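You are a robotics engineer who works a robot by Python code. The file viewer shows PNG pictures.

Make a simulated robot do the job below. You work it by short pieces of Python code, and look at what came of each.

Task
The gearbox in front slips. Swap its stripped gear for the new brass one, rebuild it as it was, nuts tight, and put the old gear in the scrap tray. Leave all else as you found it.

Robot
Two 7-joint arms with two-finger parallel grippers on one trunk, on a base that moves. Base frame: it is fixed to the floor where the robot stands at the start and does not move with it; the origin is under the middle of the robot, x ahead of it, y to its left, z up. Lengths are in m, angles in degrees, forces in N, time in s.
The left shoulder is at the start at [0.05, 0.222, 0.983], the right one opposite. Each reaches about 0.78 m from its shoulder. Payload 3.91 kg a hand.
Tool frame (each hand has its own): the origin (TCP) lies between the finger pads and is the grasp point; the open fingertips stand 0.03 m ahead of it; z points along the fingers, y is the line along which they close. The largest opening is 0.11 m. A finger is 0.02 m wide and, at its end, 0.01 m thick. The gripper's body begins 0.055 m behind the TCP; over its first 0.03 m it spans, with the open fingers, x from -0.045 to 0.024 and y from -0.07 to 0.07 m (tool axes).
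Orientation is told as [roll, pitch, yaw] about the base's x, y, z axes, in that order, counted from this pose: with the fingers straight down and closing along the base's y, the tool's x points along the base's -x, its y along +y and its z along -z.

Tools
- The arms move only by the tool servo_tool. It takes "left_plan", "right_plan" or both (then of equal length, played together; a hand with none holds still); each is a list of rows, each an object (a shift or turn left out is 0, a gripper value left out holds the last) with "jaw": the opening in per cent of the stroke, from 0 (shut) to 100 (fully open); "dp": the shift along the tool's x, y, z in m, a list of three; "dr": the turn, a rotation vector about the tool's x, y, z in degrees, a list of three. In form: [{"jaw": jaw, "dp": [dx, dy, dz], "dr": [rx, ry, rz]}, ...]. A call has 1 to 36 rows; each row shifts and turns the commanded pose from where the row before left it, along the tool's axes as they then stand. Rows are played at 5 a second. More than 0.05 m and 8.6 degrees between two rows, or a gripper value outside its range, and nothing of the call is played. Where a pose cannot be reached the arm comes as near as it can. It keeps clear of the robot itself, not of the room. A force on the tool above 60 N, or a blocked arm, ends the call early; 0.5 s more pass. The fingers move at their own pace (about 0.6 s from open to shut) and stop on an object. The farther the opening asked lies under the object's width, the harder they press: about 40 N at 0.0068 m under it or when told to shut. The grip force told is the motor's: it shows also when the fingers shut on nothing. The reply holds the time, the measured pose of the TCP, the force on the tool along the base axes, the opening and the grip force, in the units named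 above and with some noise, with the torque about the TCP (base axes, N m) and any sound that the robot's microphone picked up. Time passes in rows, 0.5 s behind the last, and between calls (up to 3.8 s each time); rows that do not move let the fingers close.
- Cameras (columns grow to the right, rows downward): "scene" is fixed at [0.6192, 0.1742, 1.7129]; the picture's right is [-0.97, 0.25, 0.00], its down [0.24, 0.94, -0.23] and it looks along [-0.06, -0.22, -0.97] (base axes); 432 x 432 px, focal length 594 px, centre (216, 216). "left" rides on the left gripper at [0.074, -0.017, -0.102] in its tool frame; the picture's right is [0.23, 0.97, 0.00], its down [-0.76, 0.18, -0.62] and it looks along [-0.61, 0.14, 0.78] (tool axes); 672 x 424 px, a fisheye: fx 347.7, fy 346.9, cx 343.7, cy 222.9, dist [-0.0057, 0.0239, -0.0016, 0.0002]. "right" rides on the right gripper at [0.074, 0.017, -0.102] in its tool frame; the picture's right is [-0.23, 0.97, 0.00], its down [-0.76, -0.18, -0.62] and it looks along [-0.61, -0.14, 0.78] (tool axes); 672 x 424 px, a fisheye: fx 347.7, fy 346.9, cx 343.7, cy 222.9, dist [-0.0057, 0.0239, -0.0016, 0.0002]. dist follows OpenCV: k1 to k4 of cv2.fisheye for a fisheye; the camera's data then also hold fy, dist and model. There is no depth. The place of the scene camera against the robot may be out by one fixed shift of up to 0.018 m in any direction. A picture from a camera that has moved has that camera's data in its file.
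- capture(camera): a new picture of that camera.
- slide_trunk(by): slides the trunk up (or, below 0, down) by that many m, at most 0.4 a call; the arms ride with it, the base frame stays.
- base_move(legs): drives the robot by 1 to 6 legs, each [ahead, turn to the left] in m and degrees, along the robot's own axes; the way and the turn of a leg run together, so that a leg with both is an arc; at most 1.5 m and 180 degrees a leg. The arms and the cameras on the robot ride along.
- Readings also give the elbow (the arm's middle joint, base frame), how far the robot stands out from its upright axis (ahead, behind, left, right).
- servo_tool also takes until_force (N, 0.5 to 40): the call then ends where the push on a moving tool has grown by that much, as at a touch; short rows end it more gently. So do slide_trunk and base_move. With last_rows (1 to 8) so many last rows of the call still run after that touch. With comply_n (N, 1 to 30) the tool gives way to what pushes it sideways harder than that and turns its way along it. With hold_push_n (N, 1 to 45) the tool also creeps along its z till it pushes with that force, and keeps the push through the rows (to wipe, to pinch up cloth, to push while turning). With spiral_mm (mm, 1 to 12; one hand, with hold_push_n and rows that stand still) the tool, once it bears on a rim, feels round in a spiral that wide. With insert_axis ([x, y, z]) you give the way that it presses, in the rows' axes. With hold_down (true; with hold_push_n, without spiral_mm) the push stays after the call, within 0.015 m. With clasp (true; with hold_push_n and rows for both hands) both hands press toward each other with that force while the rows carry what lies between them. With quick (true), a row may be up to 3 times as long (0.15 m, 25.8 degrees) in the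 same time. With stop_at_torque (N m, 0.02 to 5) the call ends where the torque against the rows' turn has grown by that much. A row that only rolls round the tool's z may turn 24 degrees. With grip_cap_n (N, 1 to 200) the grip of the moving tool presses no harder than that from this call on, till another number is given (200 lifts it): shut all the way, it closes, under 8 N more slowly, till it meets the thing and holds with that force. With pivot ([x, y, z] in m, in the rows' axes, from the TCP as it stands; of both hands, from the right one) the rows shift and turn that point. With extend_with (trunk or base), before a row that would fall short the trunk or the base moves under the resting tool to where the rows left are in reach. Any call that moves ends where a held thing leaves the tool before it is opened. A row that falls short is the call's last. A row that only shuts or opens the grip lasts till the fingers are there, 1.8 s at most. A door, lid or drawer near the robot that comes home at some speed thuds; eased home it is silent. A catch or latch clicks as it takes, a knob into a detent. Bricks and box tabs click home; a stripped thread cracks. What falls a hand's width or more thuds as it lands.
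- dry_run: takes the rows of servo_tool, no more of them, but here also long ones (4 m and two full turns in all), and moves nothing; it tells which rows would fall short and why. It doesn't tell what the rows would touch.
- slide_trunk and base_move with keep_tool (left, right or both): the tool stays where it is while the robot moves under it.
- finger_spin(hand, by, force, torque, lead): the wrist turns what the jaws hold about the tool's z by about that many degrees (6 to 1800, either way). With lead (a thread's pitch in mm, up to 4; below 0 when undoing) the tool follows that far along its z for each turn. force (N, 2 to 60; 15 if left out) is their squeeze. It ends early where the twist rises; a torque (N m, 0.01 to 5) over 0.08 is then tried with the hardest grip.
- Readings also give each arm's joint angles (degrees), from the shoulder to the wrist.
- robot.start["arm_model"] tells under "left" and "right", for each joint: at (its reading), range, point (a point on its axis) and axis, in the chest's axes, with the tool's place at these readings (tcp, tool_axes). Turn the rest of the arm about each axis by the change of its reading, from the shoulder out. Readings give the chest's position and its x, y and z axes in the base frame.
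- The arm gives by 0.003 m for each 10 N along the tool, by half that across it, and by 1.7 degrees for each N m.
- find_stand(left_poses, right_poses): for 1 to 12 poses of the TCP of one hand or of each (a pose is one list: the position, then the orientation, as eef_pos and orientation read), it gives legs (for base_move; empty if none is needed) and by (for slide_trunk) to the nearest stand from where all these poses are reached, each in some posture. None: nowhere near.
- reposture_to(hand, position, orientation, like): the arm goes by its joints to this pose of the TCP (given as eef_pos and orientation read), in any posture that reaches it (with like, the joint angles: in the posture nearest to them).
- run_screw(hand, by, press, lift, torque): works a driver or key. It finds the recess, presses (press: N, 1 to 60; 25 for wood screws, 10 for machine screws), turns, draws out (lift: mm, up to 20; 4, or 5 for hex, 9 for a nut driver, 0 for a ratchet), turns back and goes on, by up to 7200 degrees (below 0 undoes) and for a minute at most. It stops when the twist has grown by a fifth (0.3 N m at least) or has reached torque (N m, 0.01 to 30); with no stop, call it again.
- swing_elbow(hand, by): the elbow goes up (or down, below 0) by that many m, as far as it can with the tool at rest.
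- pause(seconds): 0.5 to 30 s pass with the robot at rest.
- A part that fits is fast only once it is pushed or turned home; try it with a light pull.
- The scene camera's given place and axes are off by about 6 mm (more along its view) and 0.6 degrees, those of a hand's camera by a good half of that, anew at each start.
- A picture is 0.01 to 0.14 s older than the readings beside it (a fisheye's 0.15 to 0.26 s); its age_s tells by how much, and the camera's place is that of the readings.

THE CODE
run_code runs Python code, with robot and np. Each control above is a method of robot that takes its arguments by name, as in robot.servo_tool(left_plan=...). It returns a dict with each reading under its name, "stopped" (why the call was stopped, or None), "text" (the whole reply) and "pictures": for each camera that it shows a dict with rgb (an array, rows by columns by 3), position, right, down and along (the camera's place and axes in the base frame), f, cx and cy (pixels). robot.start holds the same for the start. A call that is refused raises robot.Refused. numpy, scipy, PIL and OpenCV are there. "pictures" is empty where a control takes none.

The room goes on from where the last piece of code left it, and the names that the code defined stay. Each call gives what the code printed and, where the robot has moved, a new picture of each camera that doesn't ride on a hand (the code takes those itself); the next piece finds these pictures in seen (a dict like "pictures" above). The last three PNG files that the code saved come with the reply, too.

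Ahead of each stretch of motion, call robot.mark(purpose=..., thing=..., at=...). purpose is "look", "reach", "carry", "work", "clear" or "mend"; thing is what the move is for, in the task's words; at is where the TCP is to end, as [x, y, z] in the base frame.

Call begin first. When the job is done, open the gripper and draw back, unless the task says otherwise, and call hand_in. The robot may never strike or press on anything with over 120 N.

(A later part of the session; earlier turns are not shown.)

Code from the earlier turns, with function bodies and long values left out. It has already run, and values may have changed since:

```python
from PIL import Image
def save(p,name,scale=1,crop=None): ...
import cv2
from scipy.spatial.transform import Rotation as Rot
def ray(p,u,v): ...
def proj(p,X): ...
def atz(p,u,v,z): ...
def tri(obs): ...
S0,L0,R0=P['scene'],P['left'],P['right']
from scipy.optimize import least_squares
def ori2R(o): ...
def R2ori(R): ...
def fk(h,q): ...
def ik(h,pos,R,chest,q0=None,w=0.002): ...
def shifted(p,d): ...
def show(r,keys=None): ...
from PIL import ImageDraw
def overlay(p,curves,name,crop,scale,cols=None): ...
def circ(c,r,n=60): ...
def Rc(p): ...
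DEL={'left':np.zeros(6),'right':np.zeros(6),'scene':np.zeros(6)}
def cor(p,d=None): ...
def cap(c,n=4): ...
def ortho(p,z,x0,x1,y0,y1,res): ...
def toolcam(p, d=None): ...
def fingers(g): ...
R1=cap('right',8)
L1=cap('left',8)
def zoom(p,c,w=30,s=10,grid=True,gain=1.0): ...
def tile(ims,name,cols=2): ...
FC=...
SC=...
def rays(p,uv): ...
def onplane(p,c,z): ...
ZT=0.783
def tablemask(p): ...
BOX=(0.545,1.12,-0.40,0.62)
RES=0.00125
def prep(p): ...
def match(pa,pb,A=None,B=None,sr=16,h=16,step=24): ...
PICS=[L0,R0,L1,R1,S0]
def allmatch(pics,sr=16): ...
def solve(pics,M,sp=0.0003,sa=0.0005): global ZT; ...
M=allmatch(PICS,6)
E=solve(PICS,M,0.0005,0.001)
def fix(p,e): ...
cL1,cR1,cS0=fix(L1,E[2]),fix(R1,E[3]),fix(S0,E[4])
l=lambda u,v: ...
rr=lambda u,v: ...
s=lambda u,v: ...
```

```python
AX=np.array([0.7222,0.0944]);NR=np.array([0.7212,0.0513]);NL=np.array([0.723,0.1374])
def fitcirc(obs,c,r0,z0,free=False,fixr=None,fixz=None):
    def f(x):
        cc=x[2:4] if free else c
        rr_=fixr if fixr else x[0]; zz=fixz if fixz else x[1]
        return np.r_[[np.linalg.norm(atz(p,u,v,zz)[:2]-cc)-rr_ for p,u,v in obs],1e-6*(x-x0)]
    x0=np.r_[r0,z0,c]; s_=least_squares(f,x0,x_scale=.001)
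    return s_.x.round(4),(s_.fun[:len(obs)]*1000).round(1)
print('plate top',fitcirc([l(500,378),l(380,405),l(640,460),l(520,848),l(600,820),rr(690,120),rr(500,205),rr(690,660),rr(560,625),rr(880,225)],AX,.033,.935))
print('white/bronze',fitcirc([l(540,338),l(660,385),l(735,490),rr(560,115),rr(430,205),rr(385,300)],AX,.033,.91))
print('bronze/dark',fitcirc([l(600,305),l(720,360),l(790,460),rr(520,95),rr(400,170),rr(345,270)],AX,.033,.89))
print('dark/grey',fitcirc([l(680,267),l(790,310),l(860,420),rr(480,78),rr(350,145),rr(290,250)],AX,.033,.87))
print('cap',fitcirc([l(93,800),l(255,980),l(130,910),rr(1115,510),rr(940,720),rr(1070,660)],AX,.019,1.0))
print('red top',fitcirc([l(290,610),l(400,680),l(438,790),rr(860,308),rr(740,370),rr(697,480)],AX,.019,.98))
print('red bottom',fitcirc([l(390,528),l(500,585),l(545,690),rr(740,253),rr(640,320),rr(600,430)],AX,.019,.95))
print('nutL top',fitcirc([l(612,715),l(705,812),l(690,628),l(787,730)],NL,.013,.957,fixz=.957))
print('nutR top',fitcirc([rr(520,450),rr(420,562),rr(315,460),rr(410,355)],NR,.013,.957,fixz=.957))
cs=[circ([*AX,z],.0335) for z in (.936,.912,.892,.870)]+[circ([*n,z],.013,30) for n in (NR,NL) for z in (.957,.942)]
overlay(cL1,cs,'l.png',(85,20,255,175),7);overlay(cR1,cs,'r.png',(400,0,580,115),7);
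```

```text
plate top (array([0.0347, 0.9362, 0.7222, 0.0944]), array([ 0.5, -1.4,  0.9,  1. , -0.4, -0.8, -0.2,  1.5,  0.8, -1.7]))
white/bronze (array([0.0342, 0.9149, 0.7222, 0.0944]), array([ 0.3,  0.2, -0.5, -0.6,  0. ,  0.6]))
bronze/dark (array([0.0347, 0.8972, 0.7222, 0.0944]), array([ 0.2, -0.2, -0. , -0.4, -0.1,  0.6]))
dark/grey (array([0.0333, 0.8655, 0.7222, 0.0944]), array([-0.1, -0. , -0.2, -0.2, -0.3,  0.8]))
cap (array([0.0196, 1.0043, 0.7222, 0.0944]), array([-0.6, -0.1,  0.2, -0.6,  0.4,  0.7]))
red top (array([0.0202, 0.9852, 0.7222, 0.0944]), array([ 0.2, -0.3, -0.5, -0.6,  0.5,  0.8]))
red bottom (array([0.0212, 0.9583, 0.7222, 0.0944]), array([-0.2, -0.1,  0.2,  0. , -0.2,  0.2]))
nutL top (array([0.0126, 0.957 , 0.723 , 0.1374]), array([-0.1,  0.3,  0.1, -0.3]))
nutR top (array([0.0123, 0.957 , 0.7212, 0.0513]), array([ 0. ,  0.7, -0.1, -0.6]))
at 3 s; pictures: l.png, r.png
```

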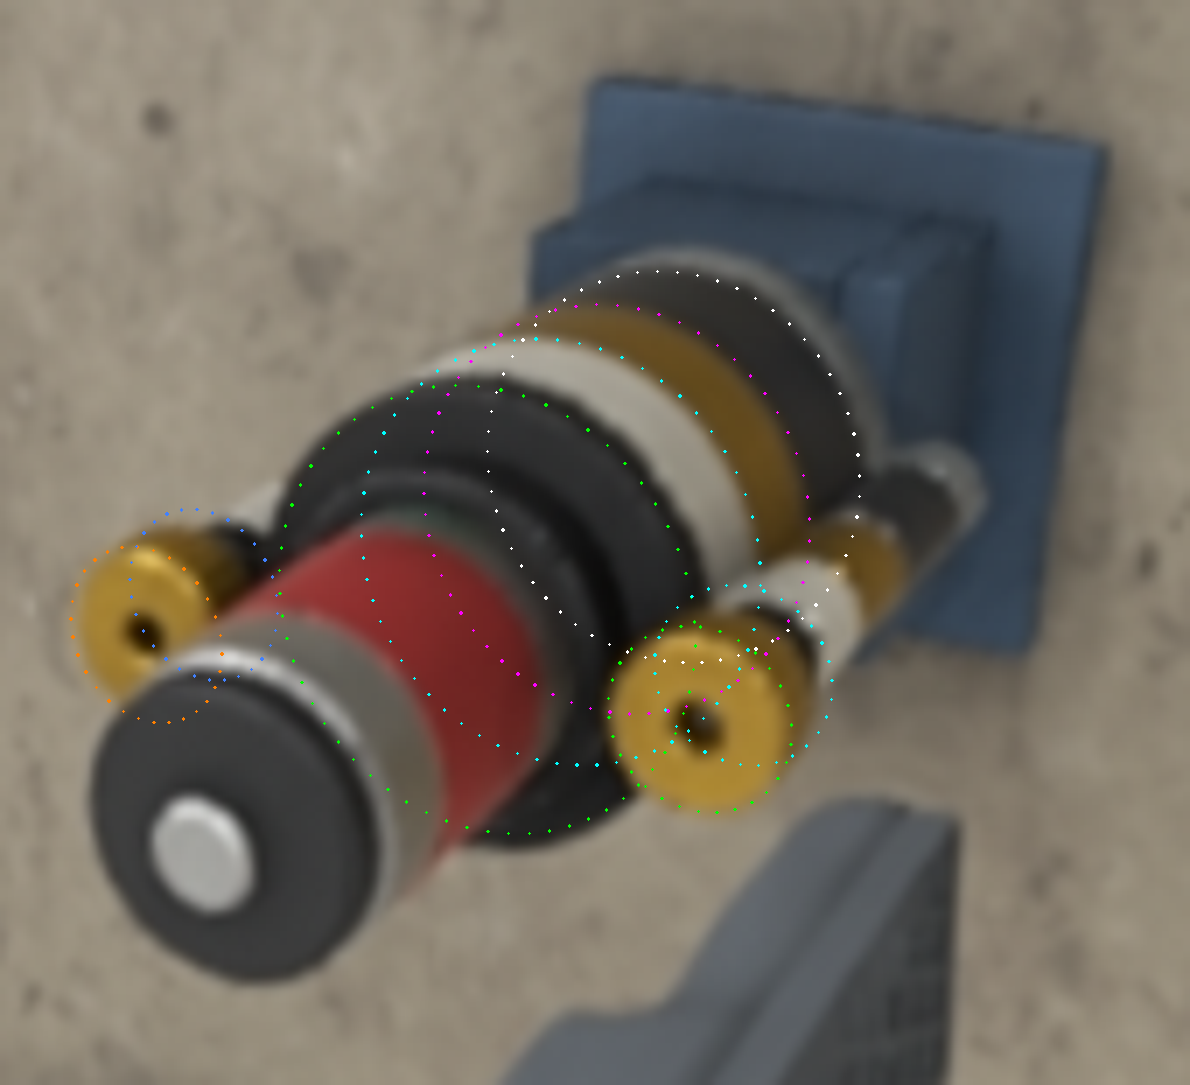

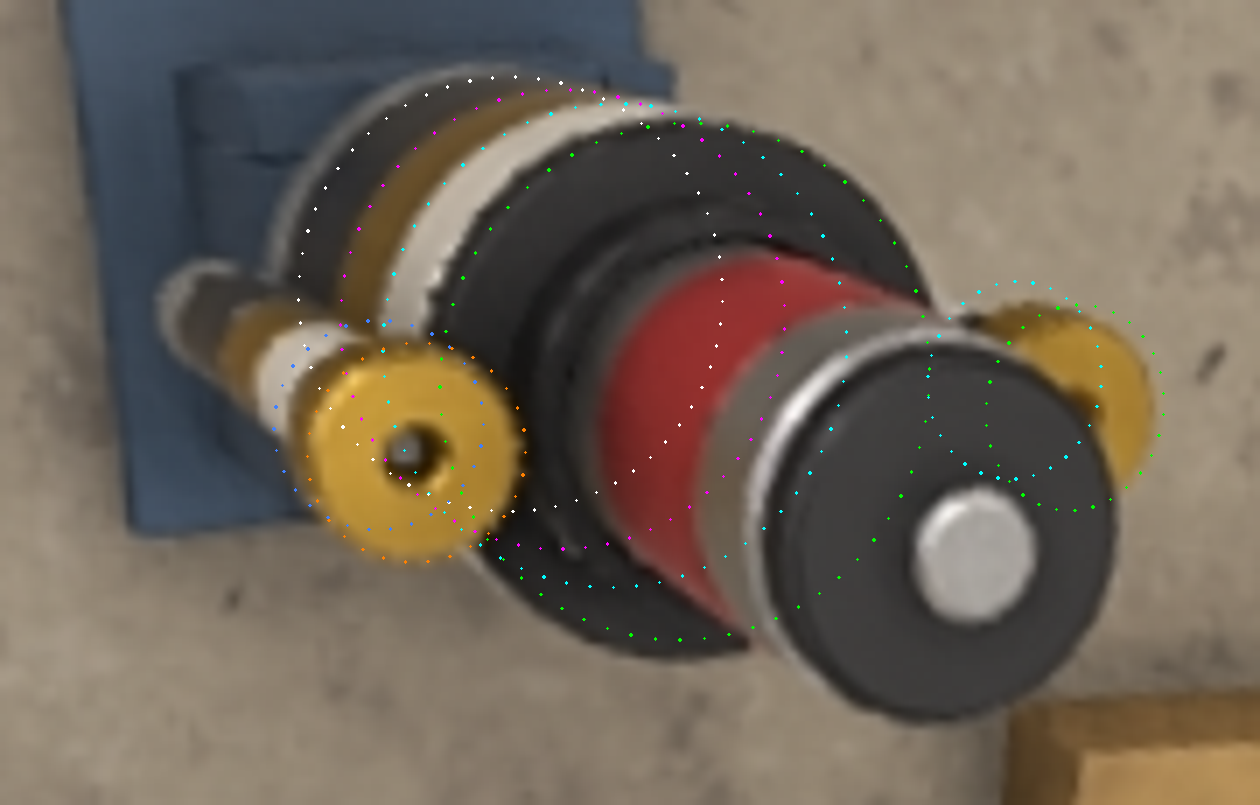

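```python
t=toolcam(R1)
for uv in [(488,121),(500,128),(515.5,148.5),(533.5,151),(560,180),(601.5,228.5),(576,242)]:
    o,d=ray(t,*uv); print((o+d*(0.0096-o[0])/d[0]).round(4))
ch=np.array([0.3263,0.053,0.983])
QL=[120,15,-95,85,60,-90,100]
for h,p,ys in [('right',[*NR,.9775],(-129,-53)),('right',[*NR,1.06],(-129,)),('left',[*NL,.9775],(51,127)),('left',[*NL,1.10],(51,)),('left',[*AX,1.06],(0,89)),('left',[.8624,.2678,.9],(0,89)),('left',[.8656,.368,.87],(0,89)),('right',[.969,-.199,.83],(0,))]:
    for y in ys: print(h,p,y,*ik(h,np.array(p),ori2R([0,0,y]),ch,QL if h=='left' else None))
from scipy.spatial.transform import Slerp
CMD={'left':[np.array([0.6672,0.2708,1.1265]),ori2R([0,0,.15])],'right':[np.array([0.7183,-0.0415,1.129]),ori2R([0,0.05,.1])]}
LAST={}
def Y(yaw): return ori2R([0,0,yaw])
def plan(h,wps,v=0.04,w=8.3,ease=True,start=None,blend=0.03):
    """wps: list of (pos,R or None,gap or None). returns rows; smooth speed, rounded corners"""
    p0,R0=start or CMD[h]; Ps=[np.array(p0)];Rs=[R0];Gs=[None]
    for p,R,g in wps: Ps.append(np.array(Ps[-1] if p is None else p,float));Rs.append(Rs[-1] if R is None else R);Gs.append(g)
    T=[0]
    for i in range(1,len(Ps)):
        T.append(T[-1]+max(np.linalg.norm(Ps[i]-Ps[i-1])/v,np.degrees(Rot.from_matrix(Rs[i-1].T@Rs[i]).magnitude())/w,1e-3))
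    tot=T[-1]
    if ease and tot>1.5:
        n=int(np.ceil(tot+1.4)); sp=np.ones(n); sp[0]=.55; sp[-1]=.3; sp[-2]=min(sp[-2],.75)
    else: n=int(np.ceil(tot)); sp=np.ones(n)
    ts=np.cumsum(sp)/sp.sum()*tot; ts[-1]=tot
    sl=Slerp(T,Rot.from_matrix(np.array(Rs))); rows=[];pp,RR=Ps[0],Rs[0]
    for t in ts:
        p=np.array([np.interp(t,T,[q[k] for q in Ps]) for k in range(3)]); R=sl(min(t,tot)).as_matrix()
        row={'dp':(RR.T@(p-pp)).tolist(),'dr':Rot.from_matrix(RR.T@R).as_rotvec(degrees=True).tolist()}
        k=min(int(np.searchsorted(T,t-1e-9)),len(Ps)-1)
        if Gs[k] is not None: row['jaw']=float(np.clip(Gs[k]/0.11*100,0,100))
        rows.append(row);pp,RR=p,R
    return rows
def integ(p,R,rows):
    for r in rows:
        p=p+R@np.array(r.get('dp',[0,0,0.])); R=R@Rot.from_rotvec(r.get('dr',[0,0,0.]),degrees=True).as_matrix()
    return [p,R]
def meas(r,h): return [np.array(r[h+'_eef_pos']),ori2R(r[h+'_orientation'])]
def rep(r,h):
    print(f"t={r['time_s']} {h} pos",r[h+'_eef_pos'],'ori',r[h+'_orientation'],'F',r[h+'_force'],'T',r[h+'_torque'],'gap',r[h+'_finger_gap'],'grip',r[h+'_finger_force'],'q',r[h+'_joint angles'],'chest',r['chest position'])
    ex=[l for l in r['text'].split('\n') if not l.startswith(('time_s','left_','right_','trunk travel','robot x','stands out','chest'))]
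    if ex or r['stopped']: print('   ',r['stopped'],ex)
def run(h,rows,quiet=False,**kw):
    global LAST
    r=robot.servo_tool(**{h+'_plan':rows},**kw); LAST=r
    c=integ(*CMD[h],rows); m=meas(r,h); e=m[0]-c[0]; ea=Rot.from_matrix(m[1]@c[1].T).as_rotvec(degrees=True)
    if not quiet: rep(r,h); print('    meas-cmd mm',(e*1000).round(1),'deg',ea.round(1))
    CMD[h]=m if (r['stopped'] or any(k in kw for k in ('hold_push_n','comply_n'))) else c
    return r
def go(h,wps,v=0.04,w=8.3,**kw): return run(h,plan(h,wps,v,w),**kw)
rows=plan('right',[([.7212,.02,1.085],Y(-70),.036),([*NR,1.06],Y(-129),None)])
print(len(rows),robot.dry_run(right_plan=rows)['text'])
```

```text
[0.0096 0.062  0.0293]
[0.0096 0.064  0.0215]
[0.0096 0.0629 0.0043]
[0.0096 0.0683 0.0009]
[ 0.0096  0.0683 -0.0178]
[ 0.0096  0.0688 -0.0407]
[ 0.0096  0.0593 -0.0431]
right [np.float64(0.7212), np.float64(0.0513), 0.9775] -129 [ 126.   13. -100.   88.  -55.   91.   21.] 0.0 [ 0.62 -0.22  1.15]
right [np.float64(0.7212), np.float64(0.0513), 0.9775] -53 [ 126.   13. -100.   88.  -55.   91.  -55.] 0.0 [ 0.62 -0.22  1.15]
right [np.float64(0.7212), np.float64(0.0513), 1.06] -129 [ 135.    9. -101.   75.  -47.   99.   14.] 0.0 [ 0.59 -0.2   1.19]
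left [np.float64(0.723), np.float64(0.1374), 0.9775] 51 [125.  28. -99.  98. 121. -94. 119.] 0.0 [0.6  0.4  1.14]
left [np.float64(0.723), np.float64(0.1374), 0.9775] 127 [ 154.   13. -138.   98.  152.  -72.  172.] 0.001 [0.52 0.33 1.24]
left [np.float64(0.723), np.float64(0.1374), 1.1] 51 [ 137.   21.  -98.   77.  131. -108.  111.] 0.0 [0.57 0.36 1.19]
left [np.float64(0.7222), np.float64(0.0944), 1.06] 0 [ 131.   17.  -95.   81.  128. -103.   67.] 0.0 [0.6  0.34 1.17]
left [np.float64(0.7222), np.float64(0.0944), 1.06] 89 [ 136.   16. -101.   81.  133. -100.  152.] 0.0 [0.58 0.34 1.19]
left [0.8624, 0.2678, 0.9] 0 [ 109.   34. -101.   72.  105.  -95.   37.] 0.0 [0.62 0.43 1.06]
left [0.8624, 0.2678, 0.9] 89 [ 109.   34. -102.   72.  106.  -94.  126.] 0.0 [0.62 0.42 1.06]
left [0.8656, 0.368, 0.87] 0 [104.  44. -99.  70.  99. -94.  25.] 0.0 [0.6  0.47 1.04]
left [0.8656, 0.368, 0.87] 89 [ 105.   44. -100.   70.  100.  -94.  114.] 0.0 [0.6  0.47 1.04]
right [0.969, -0.199, 0.83] 0 [  94.   13.  -90.   20.  -90.   92. -172.] 0.082 [ 0.67 -0.22  1.  ]
17 every row is in reach
at 3 s; pictures: scene
```

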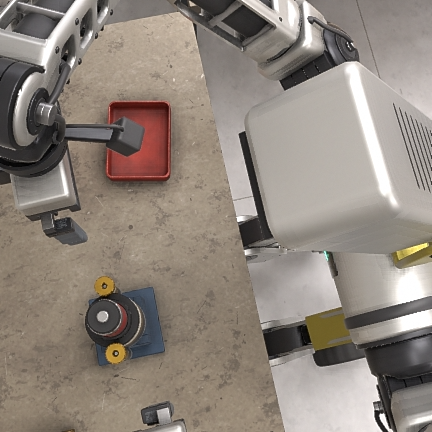

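```python
robot.mark(purpose='reach',thing='right nut',at=[*NR,0.9775])
r=go('right',[([.7212,.027,1.07],Y(-75),.036)])
R2=cap('right',6); print(R2['position'])
cs=[circ([*AX,z],.034) for z in (.936,)]+[circ([*AX,1.003],.0196,40)]+[circ([*n,.957],.0125,30) for n in (NR,NL)]
overlay(cor(R2),cs,'r.png',(0,0,672,424),2);
```

```text
t=5.2 right pos [0.7216, 0.0266, 1.0668] ori [0.0, -0.1, -74.8] F [1.1, -0.1, -0.7] T [0.02, -0.01, -0.02] gap 0.0361 grip 0.0 q [144.1, 11.2, -113.4, 77.8, -37.2, 94.7, -47.5] chest [0.3274, 0.0542, 0.9842]
    None ["right joints allow a turn about the tool's z of: [240.0, -140.0]"]
    meas-cmd mm [ 0.4 -0.4 -3.2] deg [-0.1 -0.   0.2]
[0.718  0.101  1.1707]
at 5 s; pictures: scene, r.png
```

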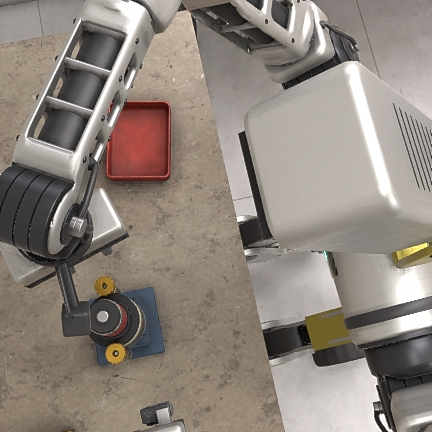

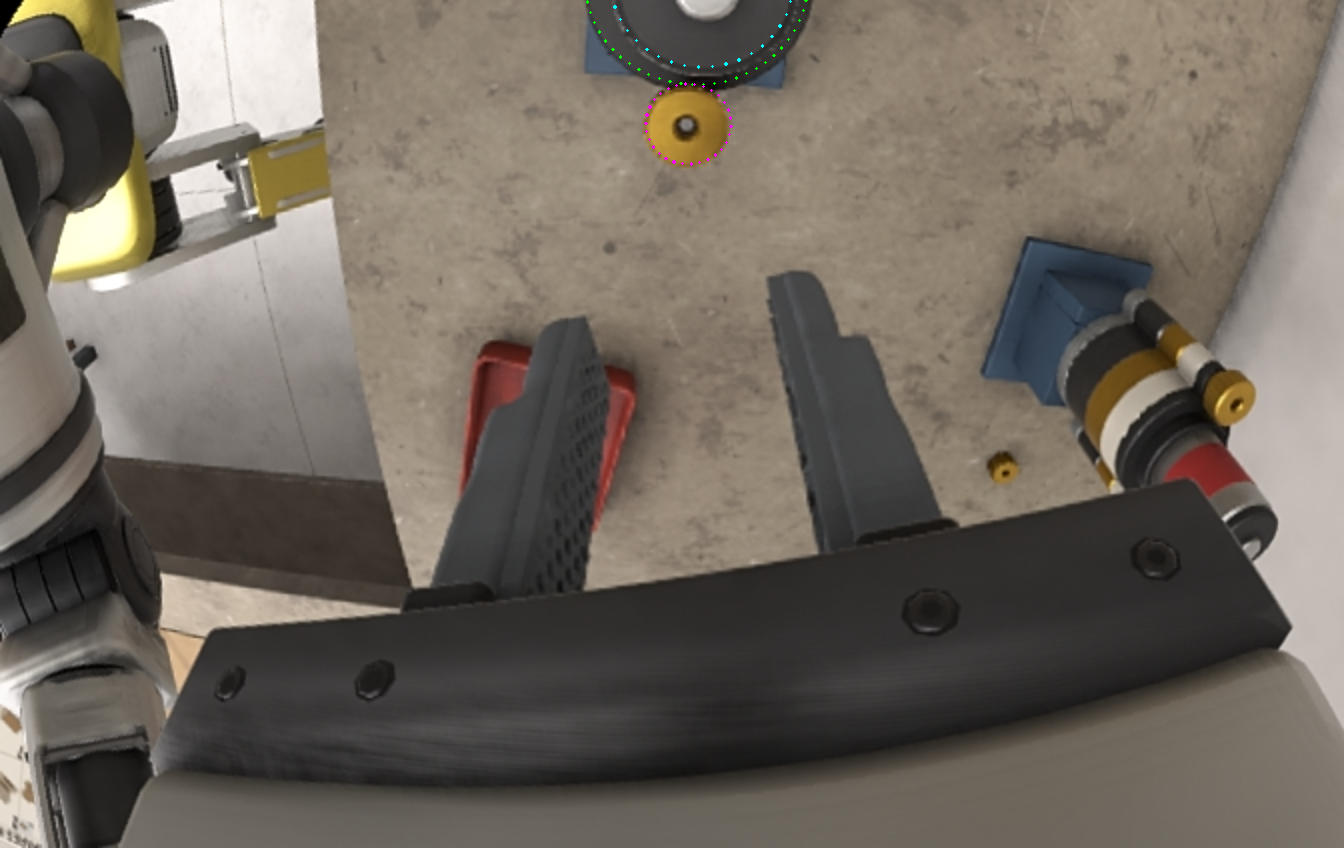

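```python
PICS=[L0,R0,L1,R1,S0,R2]
M=allmatch(PICS,6);E=solve(PICS,M,0.0005,0.001)
cL1,cR1,cS0,cR2=fix(L1,E[2]),fix(R1,E[3]),fix(S0,E[4]),fix(R2,E[5])
zoom(R2,(343,62),30,14).save('a.png')
print('nR',tri([l(147,632),rr(417,456),s(354,208),(cR2,343,62)]))
print('nL',tri([l(700,720),rr(1078,408),s(448,748)]))
print('shaft',tri([l(202,856),rr(976,555),s(341,452)]))
print('gear',tri([(cL1,119/2-.5,384/2-.5),(cR1,255+181/7-.5,180+383/7-.5),(cR2,1005/2-.5,472/2-.5)]))
def toolpose(p):
    t=toolcam(p,np.zeros(6)); R=Rc(p)@Rc(t).T; return p['position']-R@t['position'],R
for p in (R0,R1,R2,L0,L1): a,b=toolpose(p); print(a.round(4),R2ori(b).round(2))
```

```text
[(0, 1, 48), (0, 2, 49), (0, 3, 31), (0, 4, 42), (0, 5, 3), (1, 2, 46), (1, 3, 36), (1, 4, 46), (1, 5, 25), (2, 3, 84), (2, 4, 37), (2, 5, 13), (3, 4, 74), (3, 5, 45), (4, 5, 41)]
table rms 0.19571593055657252 med 0.09541804845748793 fingers [ 0.6  0.7  0.9  0.4  0.6 -0.4 -0.1  0.5 -0.  -0.4 -0.3 -0.4 -0.9 -0.2
 -0.3 -0.4  0.6 -0.6  0.3 -0.9  1.1  0.5 -0.3  0.4 -0.7 -0.3 -0.5 -0.5
  0.1  0.8 -0.1  0.9]
left [ 0.2 -3.2 -1.3] [-0.12 -0.16  0.05]
right [-0.4  0.4  8.9] [ 0.13  0.52 -0.18]
scene [ 7.6 -4.3  0.4] [ 0.28  0.47 -0.38]
ZT 0.7990309757042189 finger [0.0096143  0.02958474] screws [ 0.02312888 -0.0633622   0.04516517  0.02475675] sd [0.2 0.6 0.8 0.8 0.9 0.9 0.1 0.6 0.8 0.7 0.8 0.8 1.7 1.2 1.3 1.6 2.1 1.4
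 1.1]
[[  0.9   0.3  -0.1   0.3   0.1  -0.9]
 [  0.3   0.    0.7   0.5  -3.8   4.7]
 [ -0.6   0.3  -1.5  -0.1  -0.9   0.7]
 [ -0.9  -1.1   0.7   0.3  -2.3   3.7]
 [  0.   -0.    0.    0.    0.1  -0.1]
 [  0.7  -0.2  -0.3  -0.8   5.8 -10.1]]
nR (array([0.7209, 0.0508, 0.9563]), [0.0006, 0.0002, 0.0004, 0.0008])
nL (array([0.7226, 0.1368, 0.9573]), [0.0002, 0.0002, 0.0004])
shaft (array([0.7222, 0.0936, 1.009 ]), [0.0001, 0.0003, 0.0004])
gear (array([ 0.9673, -0.1998,  0.8089]), [0.0014, 0.0014, 0.0003])
[ 0.3915 -0.0967  1.1287] [0.02 0.02 0.  ]
[ 0.7177 -0.0411  1.1297] [-0.05  0.04  0.16]
[0.721  0.0248 1.0689] [ 7.000e-02 -2.000e-01 -7.493e+01]
[0.3422 0.2135 1.1271] [ 0.08 -0.03  0.01]
[0.6671 0.2695 1.1263] [ 0.01 -0.03  0.34]
at 5 s; pictures: a.png
```

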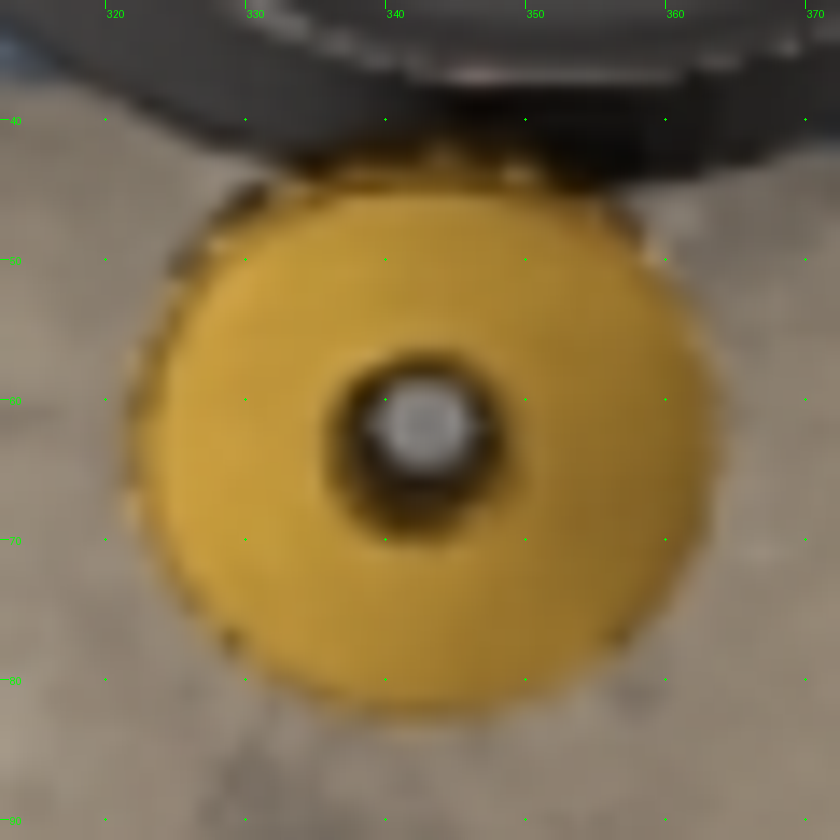

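```python
R2b=cap('right',6); a,b=toolpose(R2b); print(a.round(4),R2ori(b).round(2),R2b['age_s'],R2['age_s'])
print(np.abs(R2b['rgb'].astype(float)-R2['rgb']).mean())
PICS=[L0,R0,L1,R1,S0,R2b]
M=allmatch(PICS,6);E=solve(PICS,M,0.0005,0.001)
```

```text
[0.721  0.0248 1.0689] [ 7.000e-02 -2.000e-01 -7.493e+01] 0.156 0.156
0.42066299790356393
[(0, 1, 47), (0, 2, 50), (0, 3, 30), (0, 4, 43), (1, 2, 44), (1, 3, 34), (1, 4, 46), (1, 5, 26), (2, 3, 84), (2, 4, 38), (2, 5, 18), (3, 4, 74), (3, 5, 47), (4, 5, 50)]
table rms 0.20083517931424147 med 0.10187606974154662 fingers [ 0.5  0.7  0.9  0.4  0.6 -0.4 -0.1  0.5  0.  -0.3 -0.3 -0.3 -0.9 -0.2
 -0.3 -0.4  0.5 -0.6  0.3 -0.9  1.1  0.5 -0.4  0.4 -0.7 -0.2 -0.4 -0.5
  0.1  0.8 -0.1  0.8]
left [ 0.2 -3.2 -1.3] [-0.14 -0.16  0.06]
right [-0.4  0.4  8.9] [ 0.12  0.53 -0.17]
scene [ 7.2 -4.7  0.3] [ 0.25  0.49 -0.38]
ZT 0.7990370675124898 finger [0.00961562 0.02958097] screws [ 0.0231782  -0.06337928  0.04514127  0.02474253] sd [0.2 0.6 0.8 0.8 0.9 0.9 0.1 0.6 0.8 0.7 0.8 0.8 1.7 1.2 1.3 1.6 2.1 1.4
 1.1]
[[  0.9   0.3  -0.1   0.2   0.2  -1. ]
 [  0.3  -0.    0.8   0.6  -4.    4.7]
 [ -0.6   0.4  -1.5  -0.1  -0.9   0.8]
 [ -0.9  -1.1   0.7   0.4  -2.4   3.9]
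 [  0.   -0.    0.    0.    0.1  -0.1]
 [  0.7  -0.2  -0.4  -0.9   6.1 -10.3]]
at 5 s; pictures: none, as the robot has not moved
```

```python
E=solve(PICS,M,0.0005,0.004)
cL1,cR1,cS0,cR2=fix(L1,E[2]),fix(R1,E[3]),fix(S0,E[4]),fix(R2b,E[5])
print('nR',tri([l(147,632),rr(417,456),s(354,208),(cR2,342.4,63.4)]))
print('nL',tri([l(700,720),rr(1078,408),s(448,748)]))
print('shaft',tri([l(202,856),rr(976,555),s(341,452)]))
print('collar',fitcirc([l(400,472),l(545,535),l(595,660),rr(720,222),rr(575,285),rr(535,400),rr(565,550)],AX,.0245,.947))
print('nut bottom',fitcirc([l(750,628),l(810,690),l(700,610)],NL,.0125,.947,fixr=.0125),fitcirc([l(180,527),l(230,560),rr(292,420),rr(345,345)],NR,.0125,.947,fixr=.0125))
print('nut2',tri([(cR2,1235/2-.5,404/2-.5),(cL1,97/2-.5,517/2-.5)]))
zoom(R2b,(590,205),55,10,gain=1.4).save('a.png')
```

```text
table rms 0.18365158249681093 med 0.09322998867035415 fingers [ 0.2  0.5  0.5  0.2  0.4 -0.3 -0.4  0.6  0.1 -0.3  0.  -0.3 -0.6 -0.1
 -0.2 -0.4  0.3 -0.2  0.2 -0.6  0.8  0.1 -0.5 -0.  -0.5  0.3 -0.2 -0.2
  0.3  0.5 -0.1  0.3]
left [ 0.1 -3.3 -1.3] [-0.16 -0.11  0.03]
right [-0.5  0.3  8.9] [ 0.1   0.56 -0.09]
scene [ 6.9 -3.5 -0.2] [ 0.3   0.42 -0.39]
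ZT 0.7986744189797171 finger [0.00961427 0.02956791] screws [ 0.02332926 -0.06344483  0.04502626  0.02468194] sd [0.3 0.6 0.8 1.9 1.7 1.3 0.2 0.6 0.8 1.7 1.5 1.2 1.8 1.3 1.3 3.9 4.1 3.8
 1.1]
[[  0.8   0.3  -0.1   0.9  -0.9  -1.2]
 [  0.2   0.2   0.6   0.9  -5.    2.5]
 [ -0.5   0.3  -1.3   0.4  -1.7   0. ]
 [ -0.7  -0.7   0.8   0.7  -3.    0.9]
 [  0.   -0.   -0.    0.9   1.2  -1.1]
 [  0.3  -0.4  -0.2  -1.5   8.3 -13.4]]
nR (array([0.721 , 0.0506, 0.9565]), [0.0004, 0.0003, 0.0001, 0.0003])
nL (array([0.7229, 0.1368, 0.9571]), [0.0003, 0.0003, 0.0005])
shaft (array([0.7226, 0.0936, 1.0088]), [0.0001, 0.0003, 0.0003])
collar (array([0.0272, 0.9531, 0.7222, 0.0944]), array([-0.1,  0.4, -1.2, -2.9,  1.1,  1. ,  1.7]))
nut bottom (array([0.0125, 0.9506, 0.723 , 0.1374]), array([-0.7,  0.4,  0.6])) (array([0.0125, 0.9475, 0.7212, 0.0513]), array([ 0.2, -0.5,  0.5,  0.5]))
nut2 (array([0.8062, 0.0486, 1.0833]), [0.0081, 0.0081])
at 5 s; pictures: a.png
```

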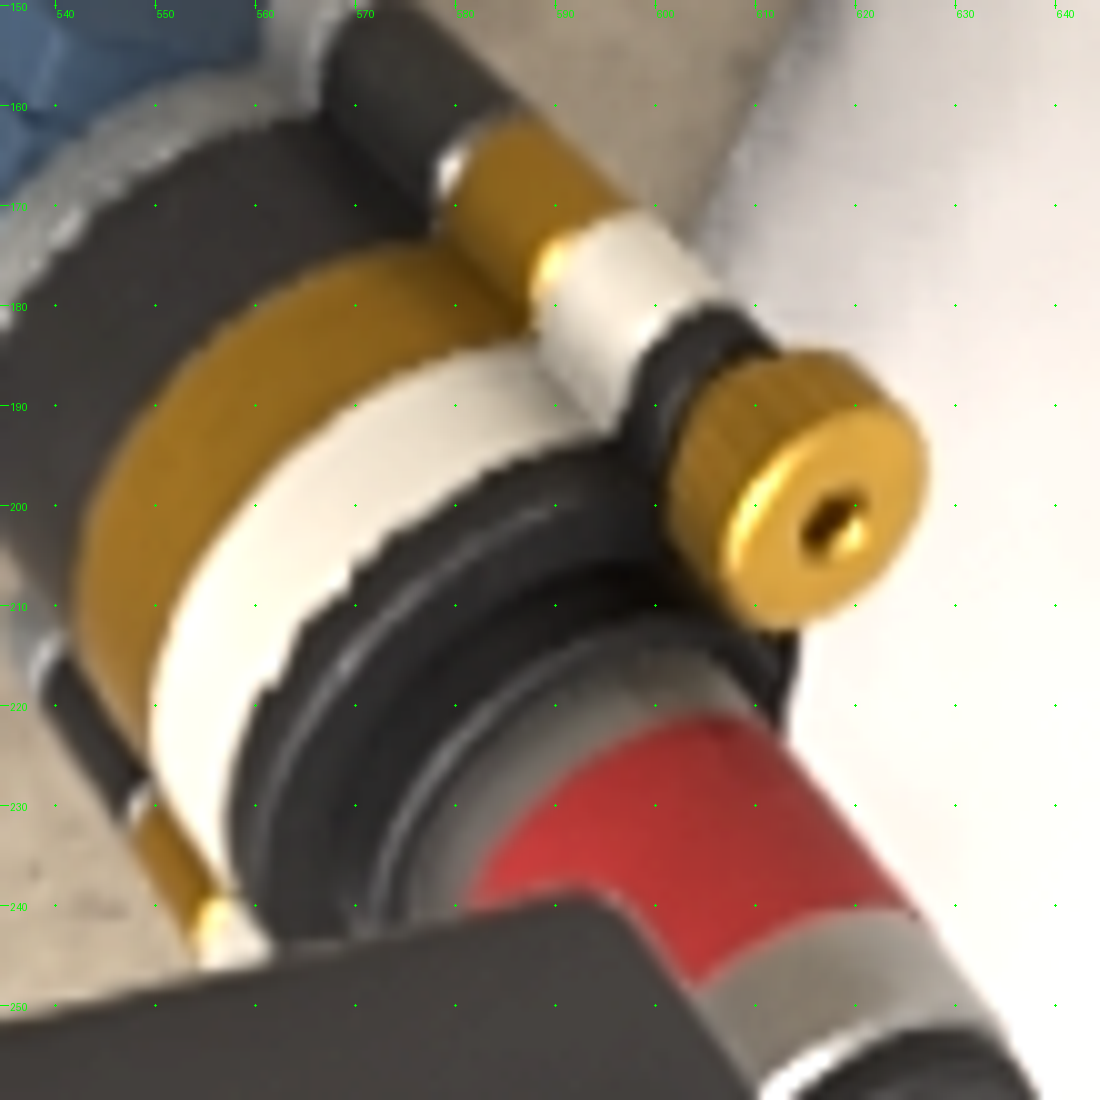

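```python
n2=atz(cR2,617.2,202.4,.957)[:2]; print(n2)
z_=lambda u,v:(cR2,535+u/10-.5,150+v/10-.5)
print(fitcirc([z_(668,490),z_(700,410),z_(760,362),z_(680,560)],n2,.0125,.947,fixr=.0125))
ax2=n2+np.array([0,-.043])
print('ax',fitcirc([z_(75,570),z_(130,390),z_(260,280),z_(400,243)],ax2,.034,.892,free=True,fixr=.034))
for nm,pts in dict(db=[z_(75,570),z_(130,390),z_(260,280),z_(400,243)],bw=[z_(150,720),z_(200,540),z_(350,400),z_(500,345)],wp=[z_(225,810),z_(260,690),z_(400,520),z_(560,445)],pt=[z_(255,850),z_(345,670),z_(440,565),z_(550,510)],col=[z_(380,900),z_(420,790),z_(520,680),z_(620,620)],redb=[z_(470,900),z_(560,780),z_(700,715)]).items():
    print(nm,fitcirc(pts,ax2,.03,.92), fitcirc(pts,ax2,.03,.92,fixr=dict(col=.024,redb=.021).get(nm,.034))[0][1])
```

```text
[ 0.97827598 -0.03288902]
(array([ 0.0125,  0.946 ,  0.9783, -0.0329]), array([-0.6,  0.4,  0.1,  0.4]))
ax (array([ 0.034 ,  0.8568,  1.0053, -0.0952]), array([-0.1,  0.3, -0.4,  0.1]))
db (array([ 0.0314,  0.8872,  0.9783, -0.0759]), array([ 0.6,  0.8, -0.5, -1. ])) 0.8904
bw (array([ 0.0344,  0.9121,  0.9783, -0.0759]), array([ 0.3,  0.9, -0.4, -0.8])) 0.9116
wp (array([ 0.0339,  0.9291,  0.9783, -0.0759]), array([ 0.1, -0.1,  0.2, -0.3])) 0.9293
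pt (array([ 0.0352,  0.9384,  0.9783, -0.0759]), array([ 0.2, -0.5,  0.8, -0.5])) 0.9373
col (array([ 0.0565,  0.8921,  0.9783, -0.0759]), array([12.9, -3.1, -8.6, -1.3])) 0.9178
redb (array([ 0.0683,  0.8979,  0.9783, -0.0759]), array([ 2.4, -7.2,  4.7])) 0.9323
at 5 s; pictures: none, as the robot has not moved
```

```python
for nm,pts in dict(col=[z_(380,900),z_(420,790),z_(520,680),z_(620,620)],colin=[z_(410,900),z_(450,790),z_(550,690),z_(640,648)],redb=[z_(470,900),z_(560,780),z_(700,715)]).items():
    print(nm,fitcirc(pts,ax2,.024,.95))
cs=[circ([*ax2,.9375],.034),circ([*ax2,.947],.0245),circ([*ax2,.956],.021),circ([*n2,.946],.0125,30)]
a=overlay(cR2,cs,None,(535,150,645,260),7)
AX=np.array([0.7222,0.0938]);NR=np.array([0.7211,0.0508]);NL=np.array([0.7230,0.1368])
cs=[circ([*AX,.9375],.034),circ([*AX,.947],.0245),circ([*AX,.956],.021)]
R1g=dict(cR1); R1g['rgb']=np.clip(255*(R1['rgb']/255.)**.55,0,255)
b=overlay(R1g,cs,None,(440,0,550,110),7)
tile([a,b],'a.png')
```

```text
col (array([ 0.0246,  0.9465,  0.9783, -0.0759]), array([-0.2, -0.5, -0.2,  1. ]))
colin (array([ 0.0215,  0.9474,  0.9783, -0.0759]), array([-0.2, -0.4, -0. ,  0.6]))
redb (array([ 0.0201,  0.9559,  0.9783, -0.0759]), array([-0.1,  0. ,  0.1]))
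at 5 s; pictures: a.png
```

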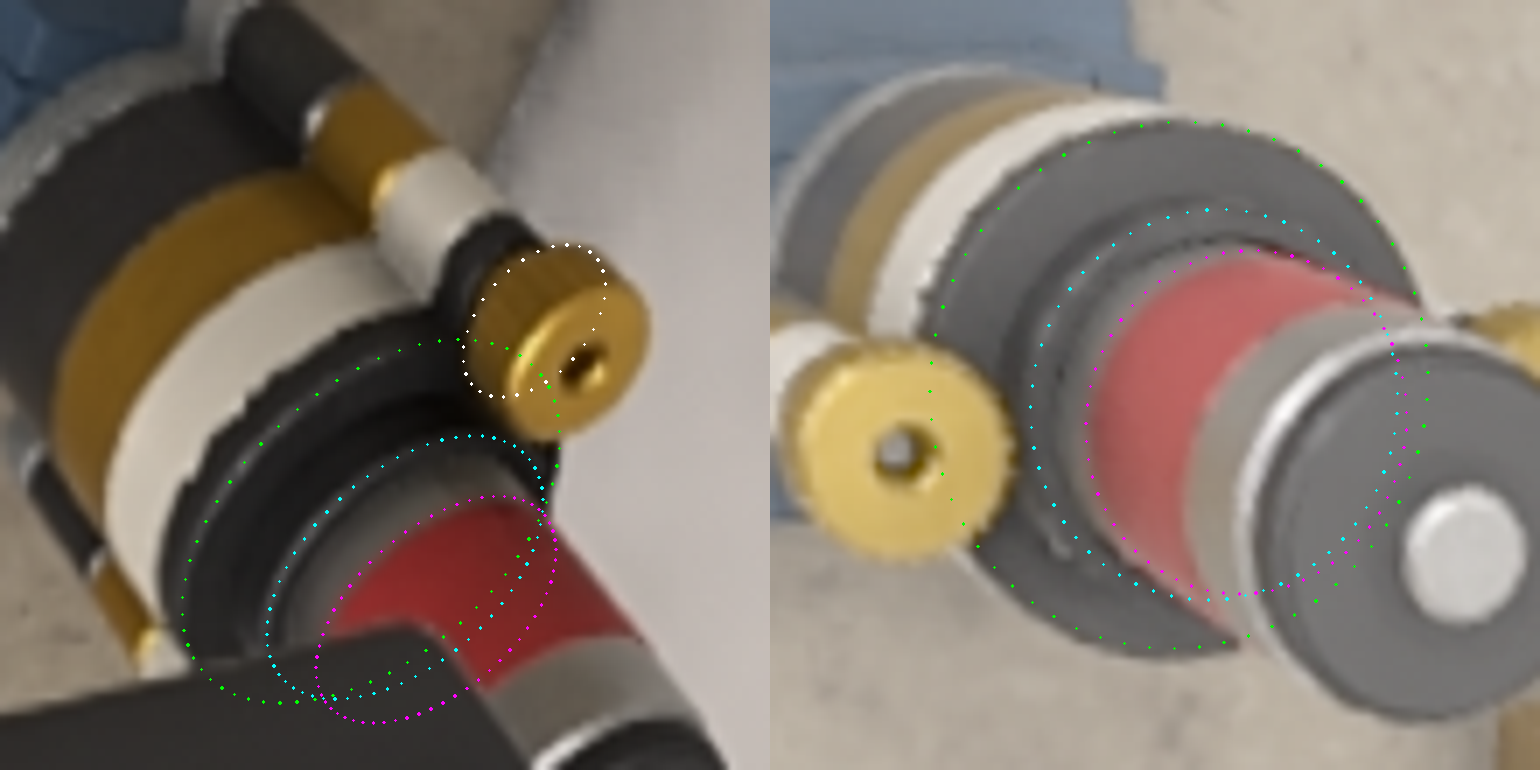

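```python
CMD['right']=[np.array([.7213,.026,1.0686]),Y(-74.9)]
YT=-91.3
rows=plan('right',[([*NR,1.045],Y(YT-36),None),([*NR,.9782],None,None)],v=0.025)+[{},{}]
r=run('right',rows)
R3=cap('right',4); a,b=toolpose(R3); print(a.round(4),R2ori(b).round(2))
cs=[circ([*AX,1.003],.0196,40)]+[circ([*n,.957],.0125,30) for n in (NR,NL)]
overlay(cor(R3),cs,'r.png',(0,0,672,424),2);
```

```text
t=8.1 right pos [0.7229, 0.051, 0.9772] ori [0.0, -0.1, -127.3] F [0.1, 0.0, -0.5] T [-0.02, -0.01, 0.0] gap 0.0361 grip 0.0 q [143.6, 6.6, -123.2, 88.2, -34.1, 77.2, 5.4] chest [0.3264, 0.0536, 0.9819]
    None ["right joints allow a turn about the tool's z of: [180.0, -200.0]"]
    meas-cmd mm [ 1.8  0.2 -1. ] deg [-0.1  0.1  0. ]
[0.7219 0.0502 0.9793] [-1.0000e-01  1.0000e-02 -1.2713e+02]
at 8 s; pictures: scene, r.png
```

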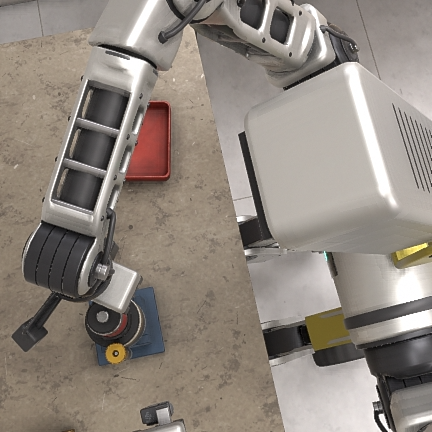

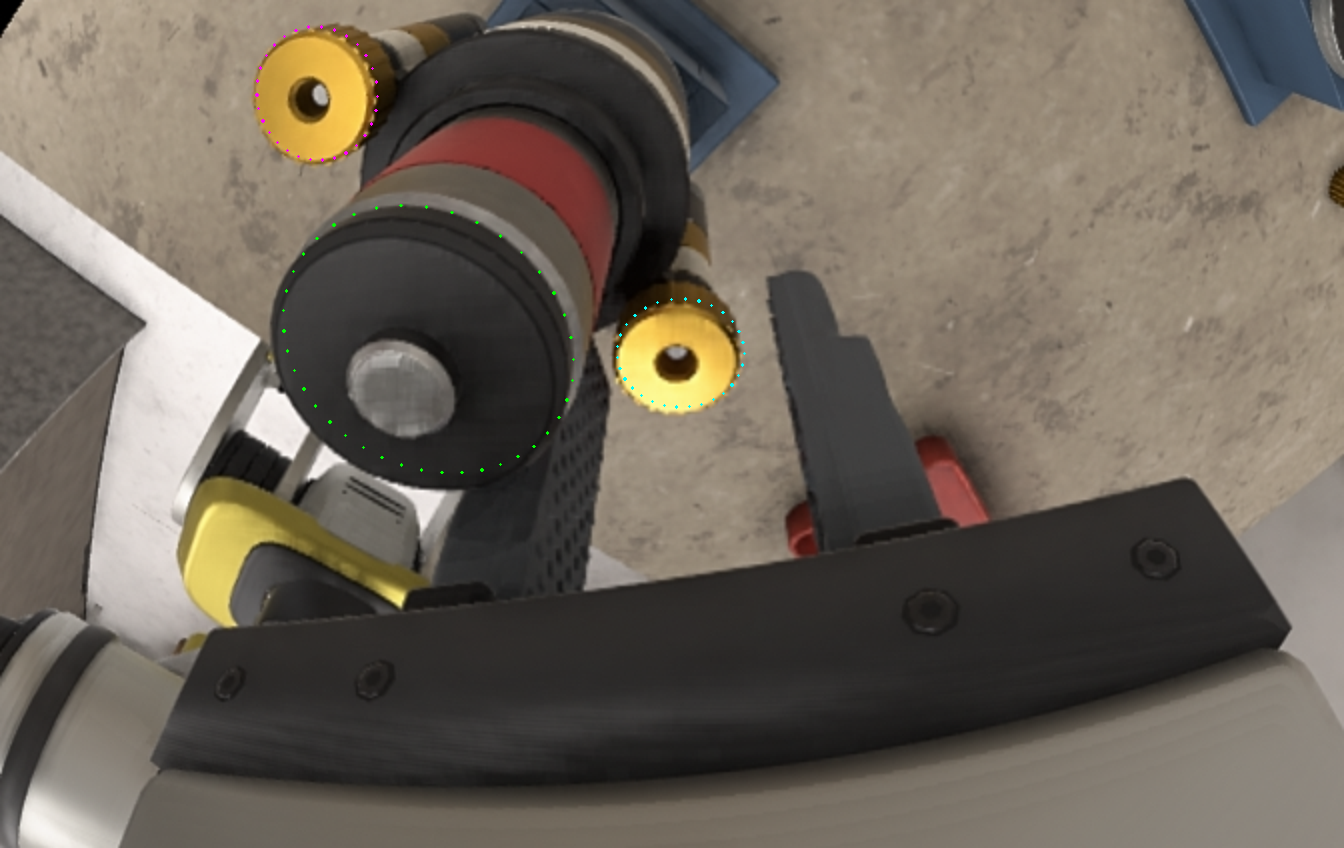

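```python
def edgefit(p,c,r,z,n=48,span=2.5,fixr=None,ang=None,chan=None,sign=1,it=3,fixz=True):
    """fit a level circle to the strongest radial edges; p corrected camera"""
    a=np.asarray(p['rgb']).astype('float32'); g=(a[...,0]-a[...,2]) if chan=='y' else a.mean(2)
    c=np.array(c[:2],float); t=np.radians(np.linspace(*(ang or (0,360)),n,endpoint=False))
    for k in range(it):
        s=np.linspace(-span,span,41)/1000; pts=[]
        for th in t:
            X=np.c_[c[0]+(r+s)*np.cos(th),c[1]+(r+s)*np.sin(th),np.full(41,z)]; uv=proj(p,X).astype('float32')
            v=cv2.remap(g,uv[None,:,0],uv[None,:,1],cv2.INTER_CUBIC)[0]; d=np.convolve(v,[1,1,1,0,-1,-1,-1],'same')*sign; d[:4]=-1e9;d[-4:]=-1e9
            pts.append(X[d.argmax(),:2])
        pts=np.array(pts)
        s_=least_squares(lambda x:np.linalg.norm(pts-x[:2],axis=1)-(fixr or x[2]),np.r_[c,r],loss='cauchy',f_scale=.0002,x_scale=.001)
        c=s_.x[:2]; r=fixr or s_.x[2]
    return c.round(4),round(r,4),round(float(np.median(abs(s_.fun)))*1000,2)
tR3=toolcam(R3)
for z in (.020,.0212,.0225):
    print(z,edgefit(tR3,[0,0],.0123,z,chan='y',sign=-1,ang=(90,270)),edgefit(tR3,[0,0],.0035,z,span=1.5,sign=1))
zoom(R3,(338,178),40,12).save('a.png')
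```

```text
0.02 (array([-0.0006, -0.0021]), np.float64(0.0117), 0.11) (array([-0.0003, -0.0019]), np.float64(0.0043), 0.11)
0.0212 (array([-0.0013, -0.0023]), np.float64(0.0119), 0.11) (array([-0.0011, -0.0021]), np.float64(0.0044), 0.11)
0.0225 (array([-0.0021, -0.0026]), np.float64(0.012), 0.13) (array([-0.0018, -0.0023]), np.float64(0.0044), 0.14)
at 8 s; pictures: a.png
```

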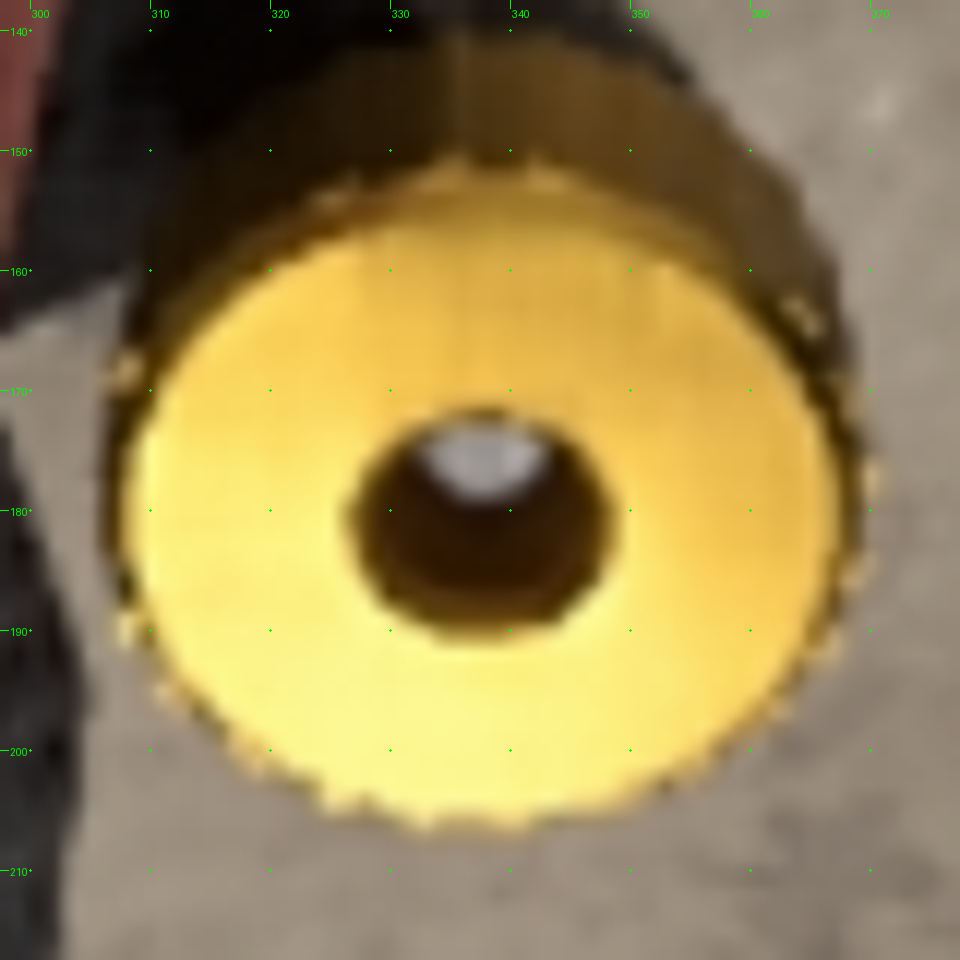

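```python
J=lambda g:float(np.clip(g/0.11*100,0,100))
r=run('right',[{'dp':[-.0009,-.0019,0]},{'jaw':J(.017)},{},{}])
robot.mark(purpose='work',thing='right nut',at=[*NR,0.978])
r=run('right',[{'dr':[0,0,-4]},{'dr':[0,0,-8]},{'dr':[0,0,-12]},{'dr':[0,0,-24]},{'dr':[0,0,-24]},{},{}])
R4=cap('right',4); save(R4,'r.png',2)
```

```text
t=9.1 right pos [0.7205, 0.0525, 0.977] ori [0.0, 0.0, -127.3] F [2.9, -0.7, 0.2] T [0.02, 0.0, 0.02] gap 0.0238 grip 39.4 q [143.9, 6.6, -123.1, 88.5, -34.0, 77.2, 5.7] chest [0.3267, 0.0535, 0.9819]
    None ["right joints allow a turn about the tool's z of: [190.0, -200.0]"]
    meas-cmd mm [ 1.5  1.3 -1.2] deg [0. 0. 0.]
t=10.6 right pos [0.7205, 0.0524, 0.9772] ori [0.0, -0.3, -55.6] F [2.9, -2.3, 0.8] T [0.05, -0.03, -0.01] gap 0.0238 grip 39.5 q [133.7, 11.5, -109.5, 88.6, -47.3, 84.7, -56.8] chest [0.3275, 0.0538, 0.9832]
    None ["right joints allow a turn about the tool's z of: [260.0, -130.0]"]
    meas-cmd mm [ 1.5  1.2 -1. ] deg [-0.2 -0.2 -0.3]
at 11 s; pictures: scene, r.png
```

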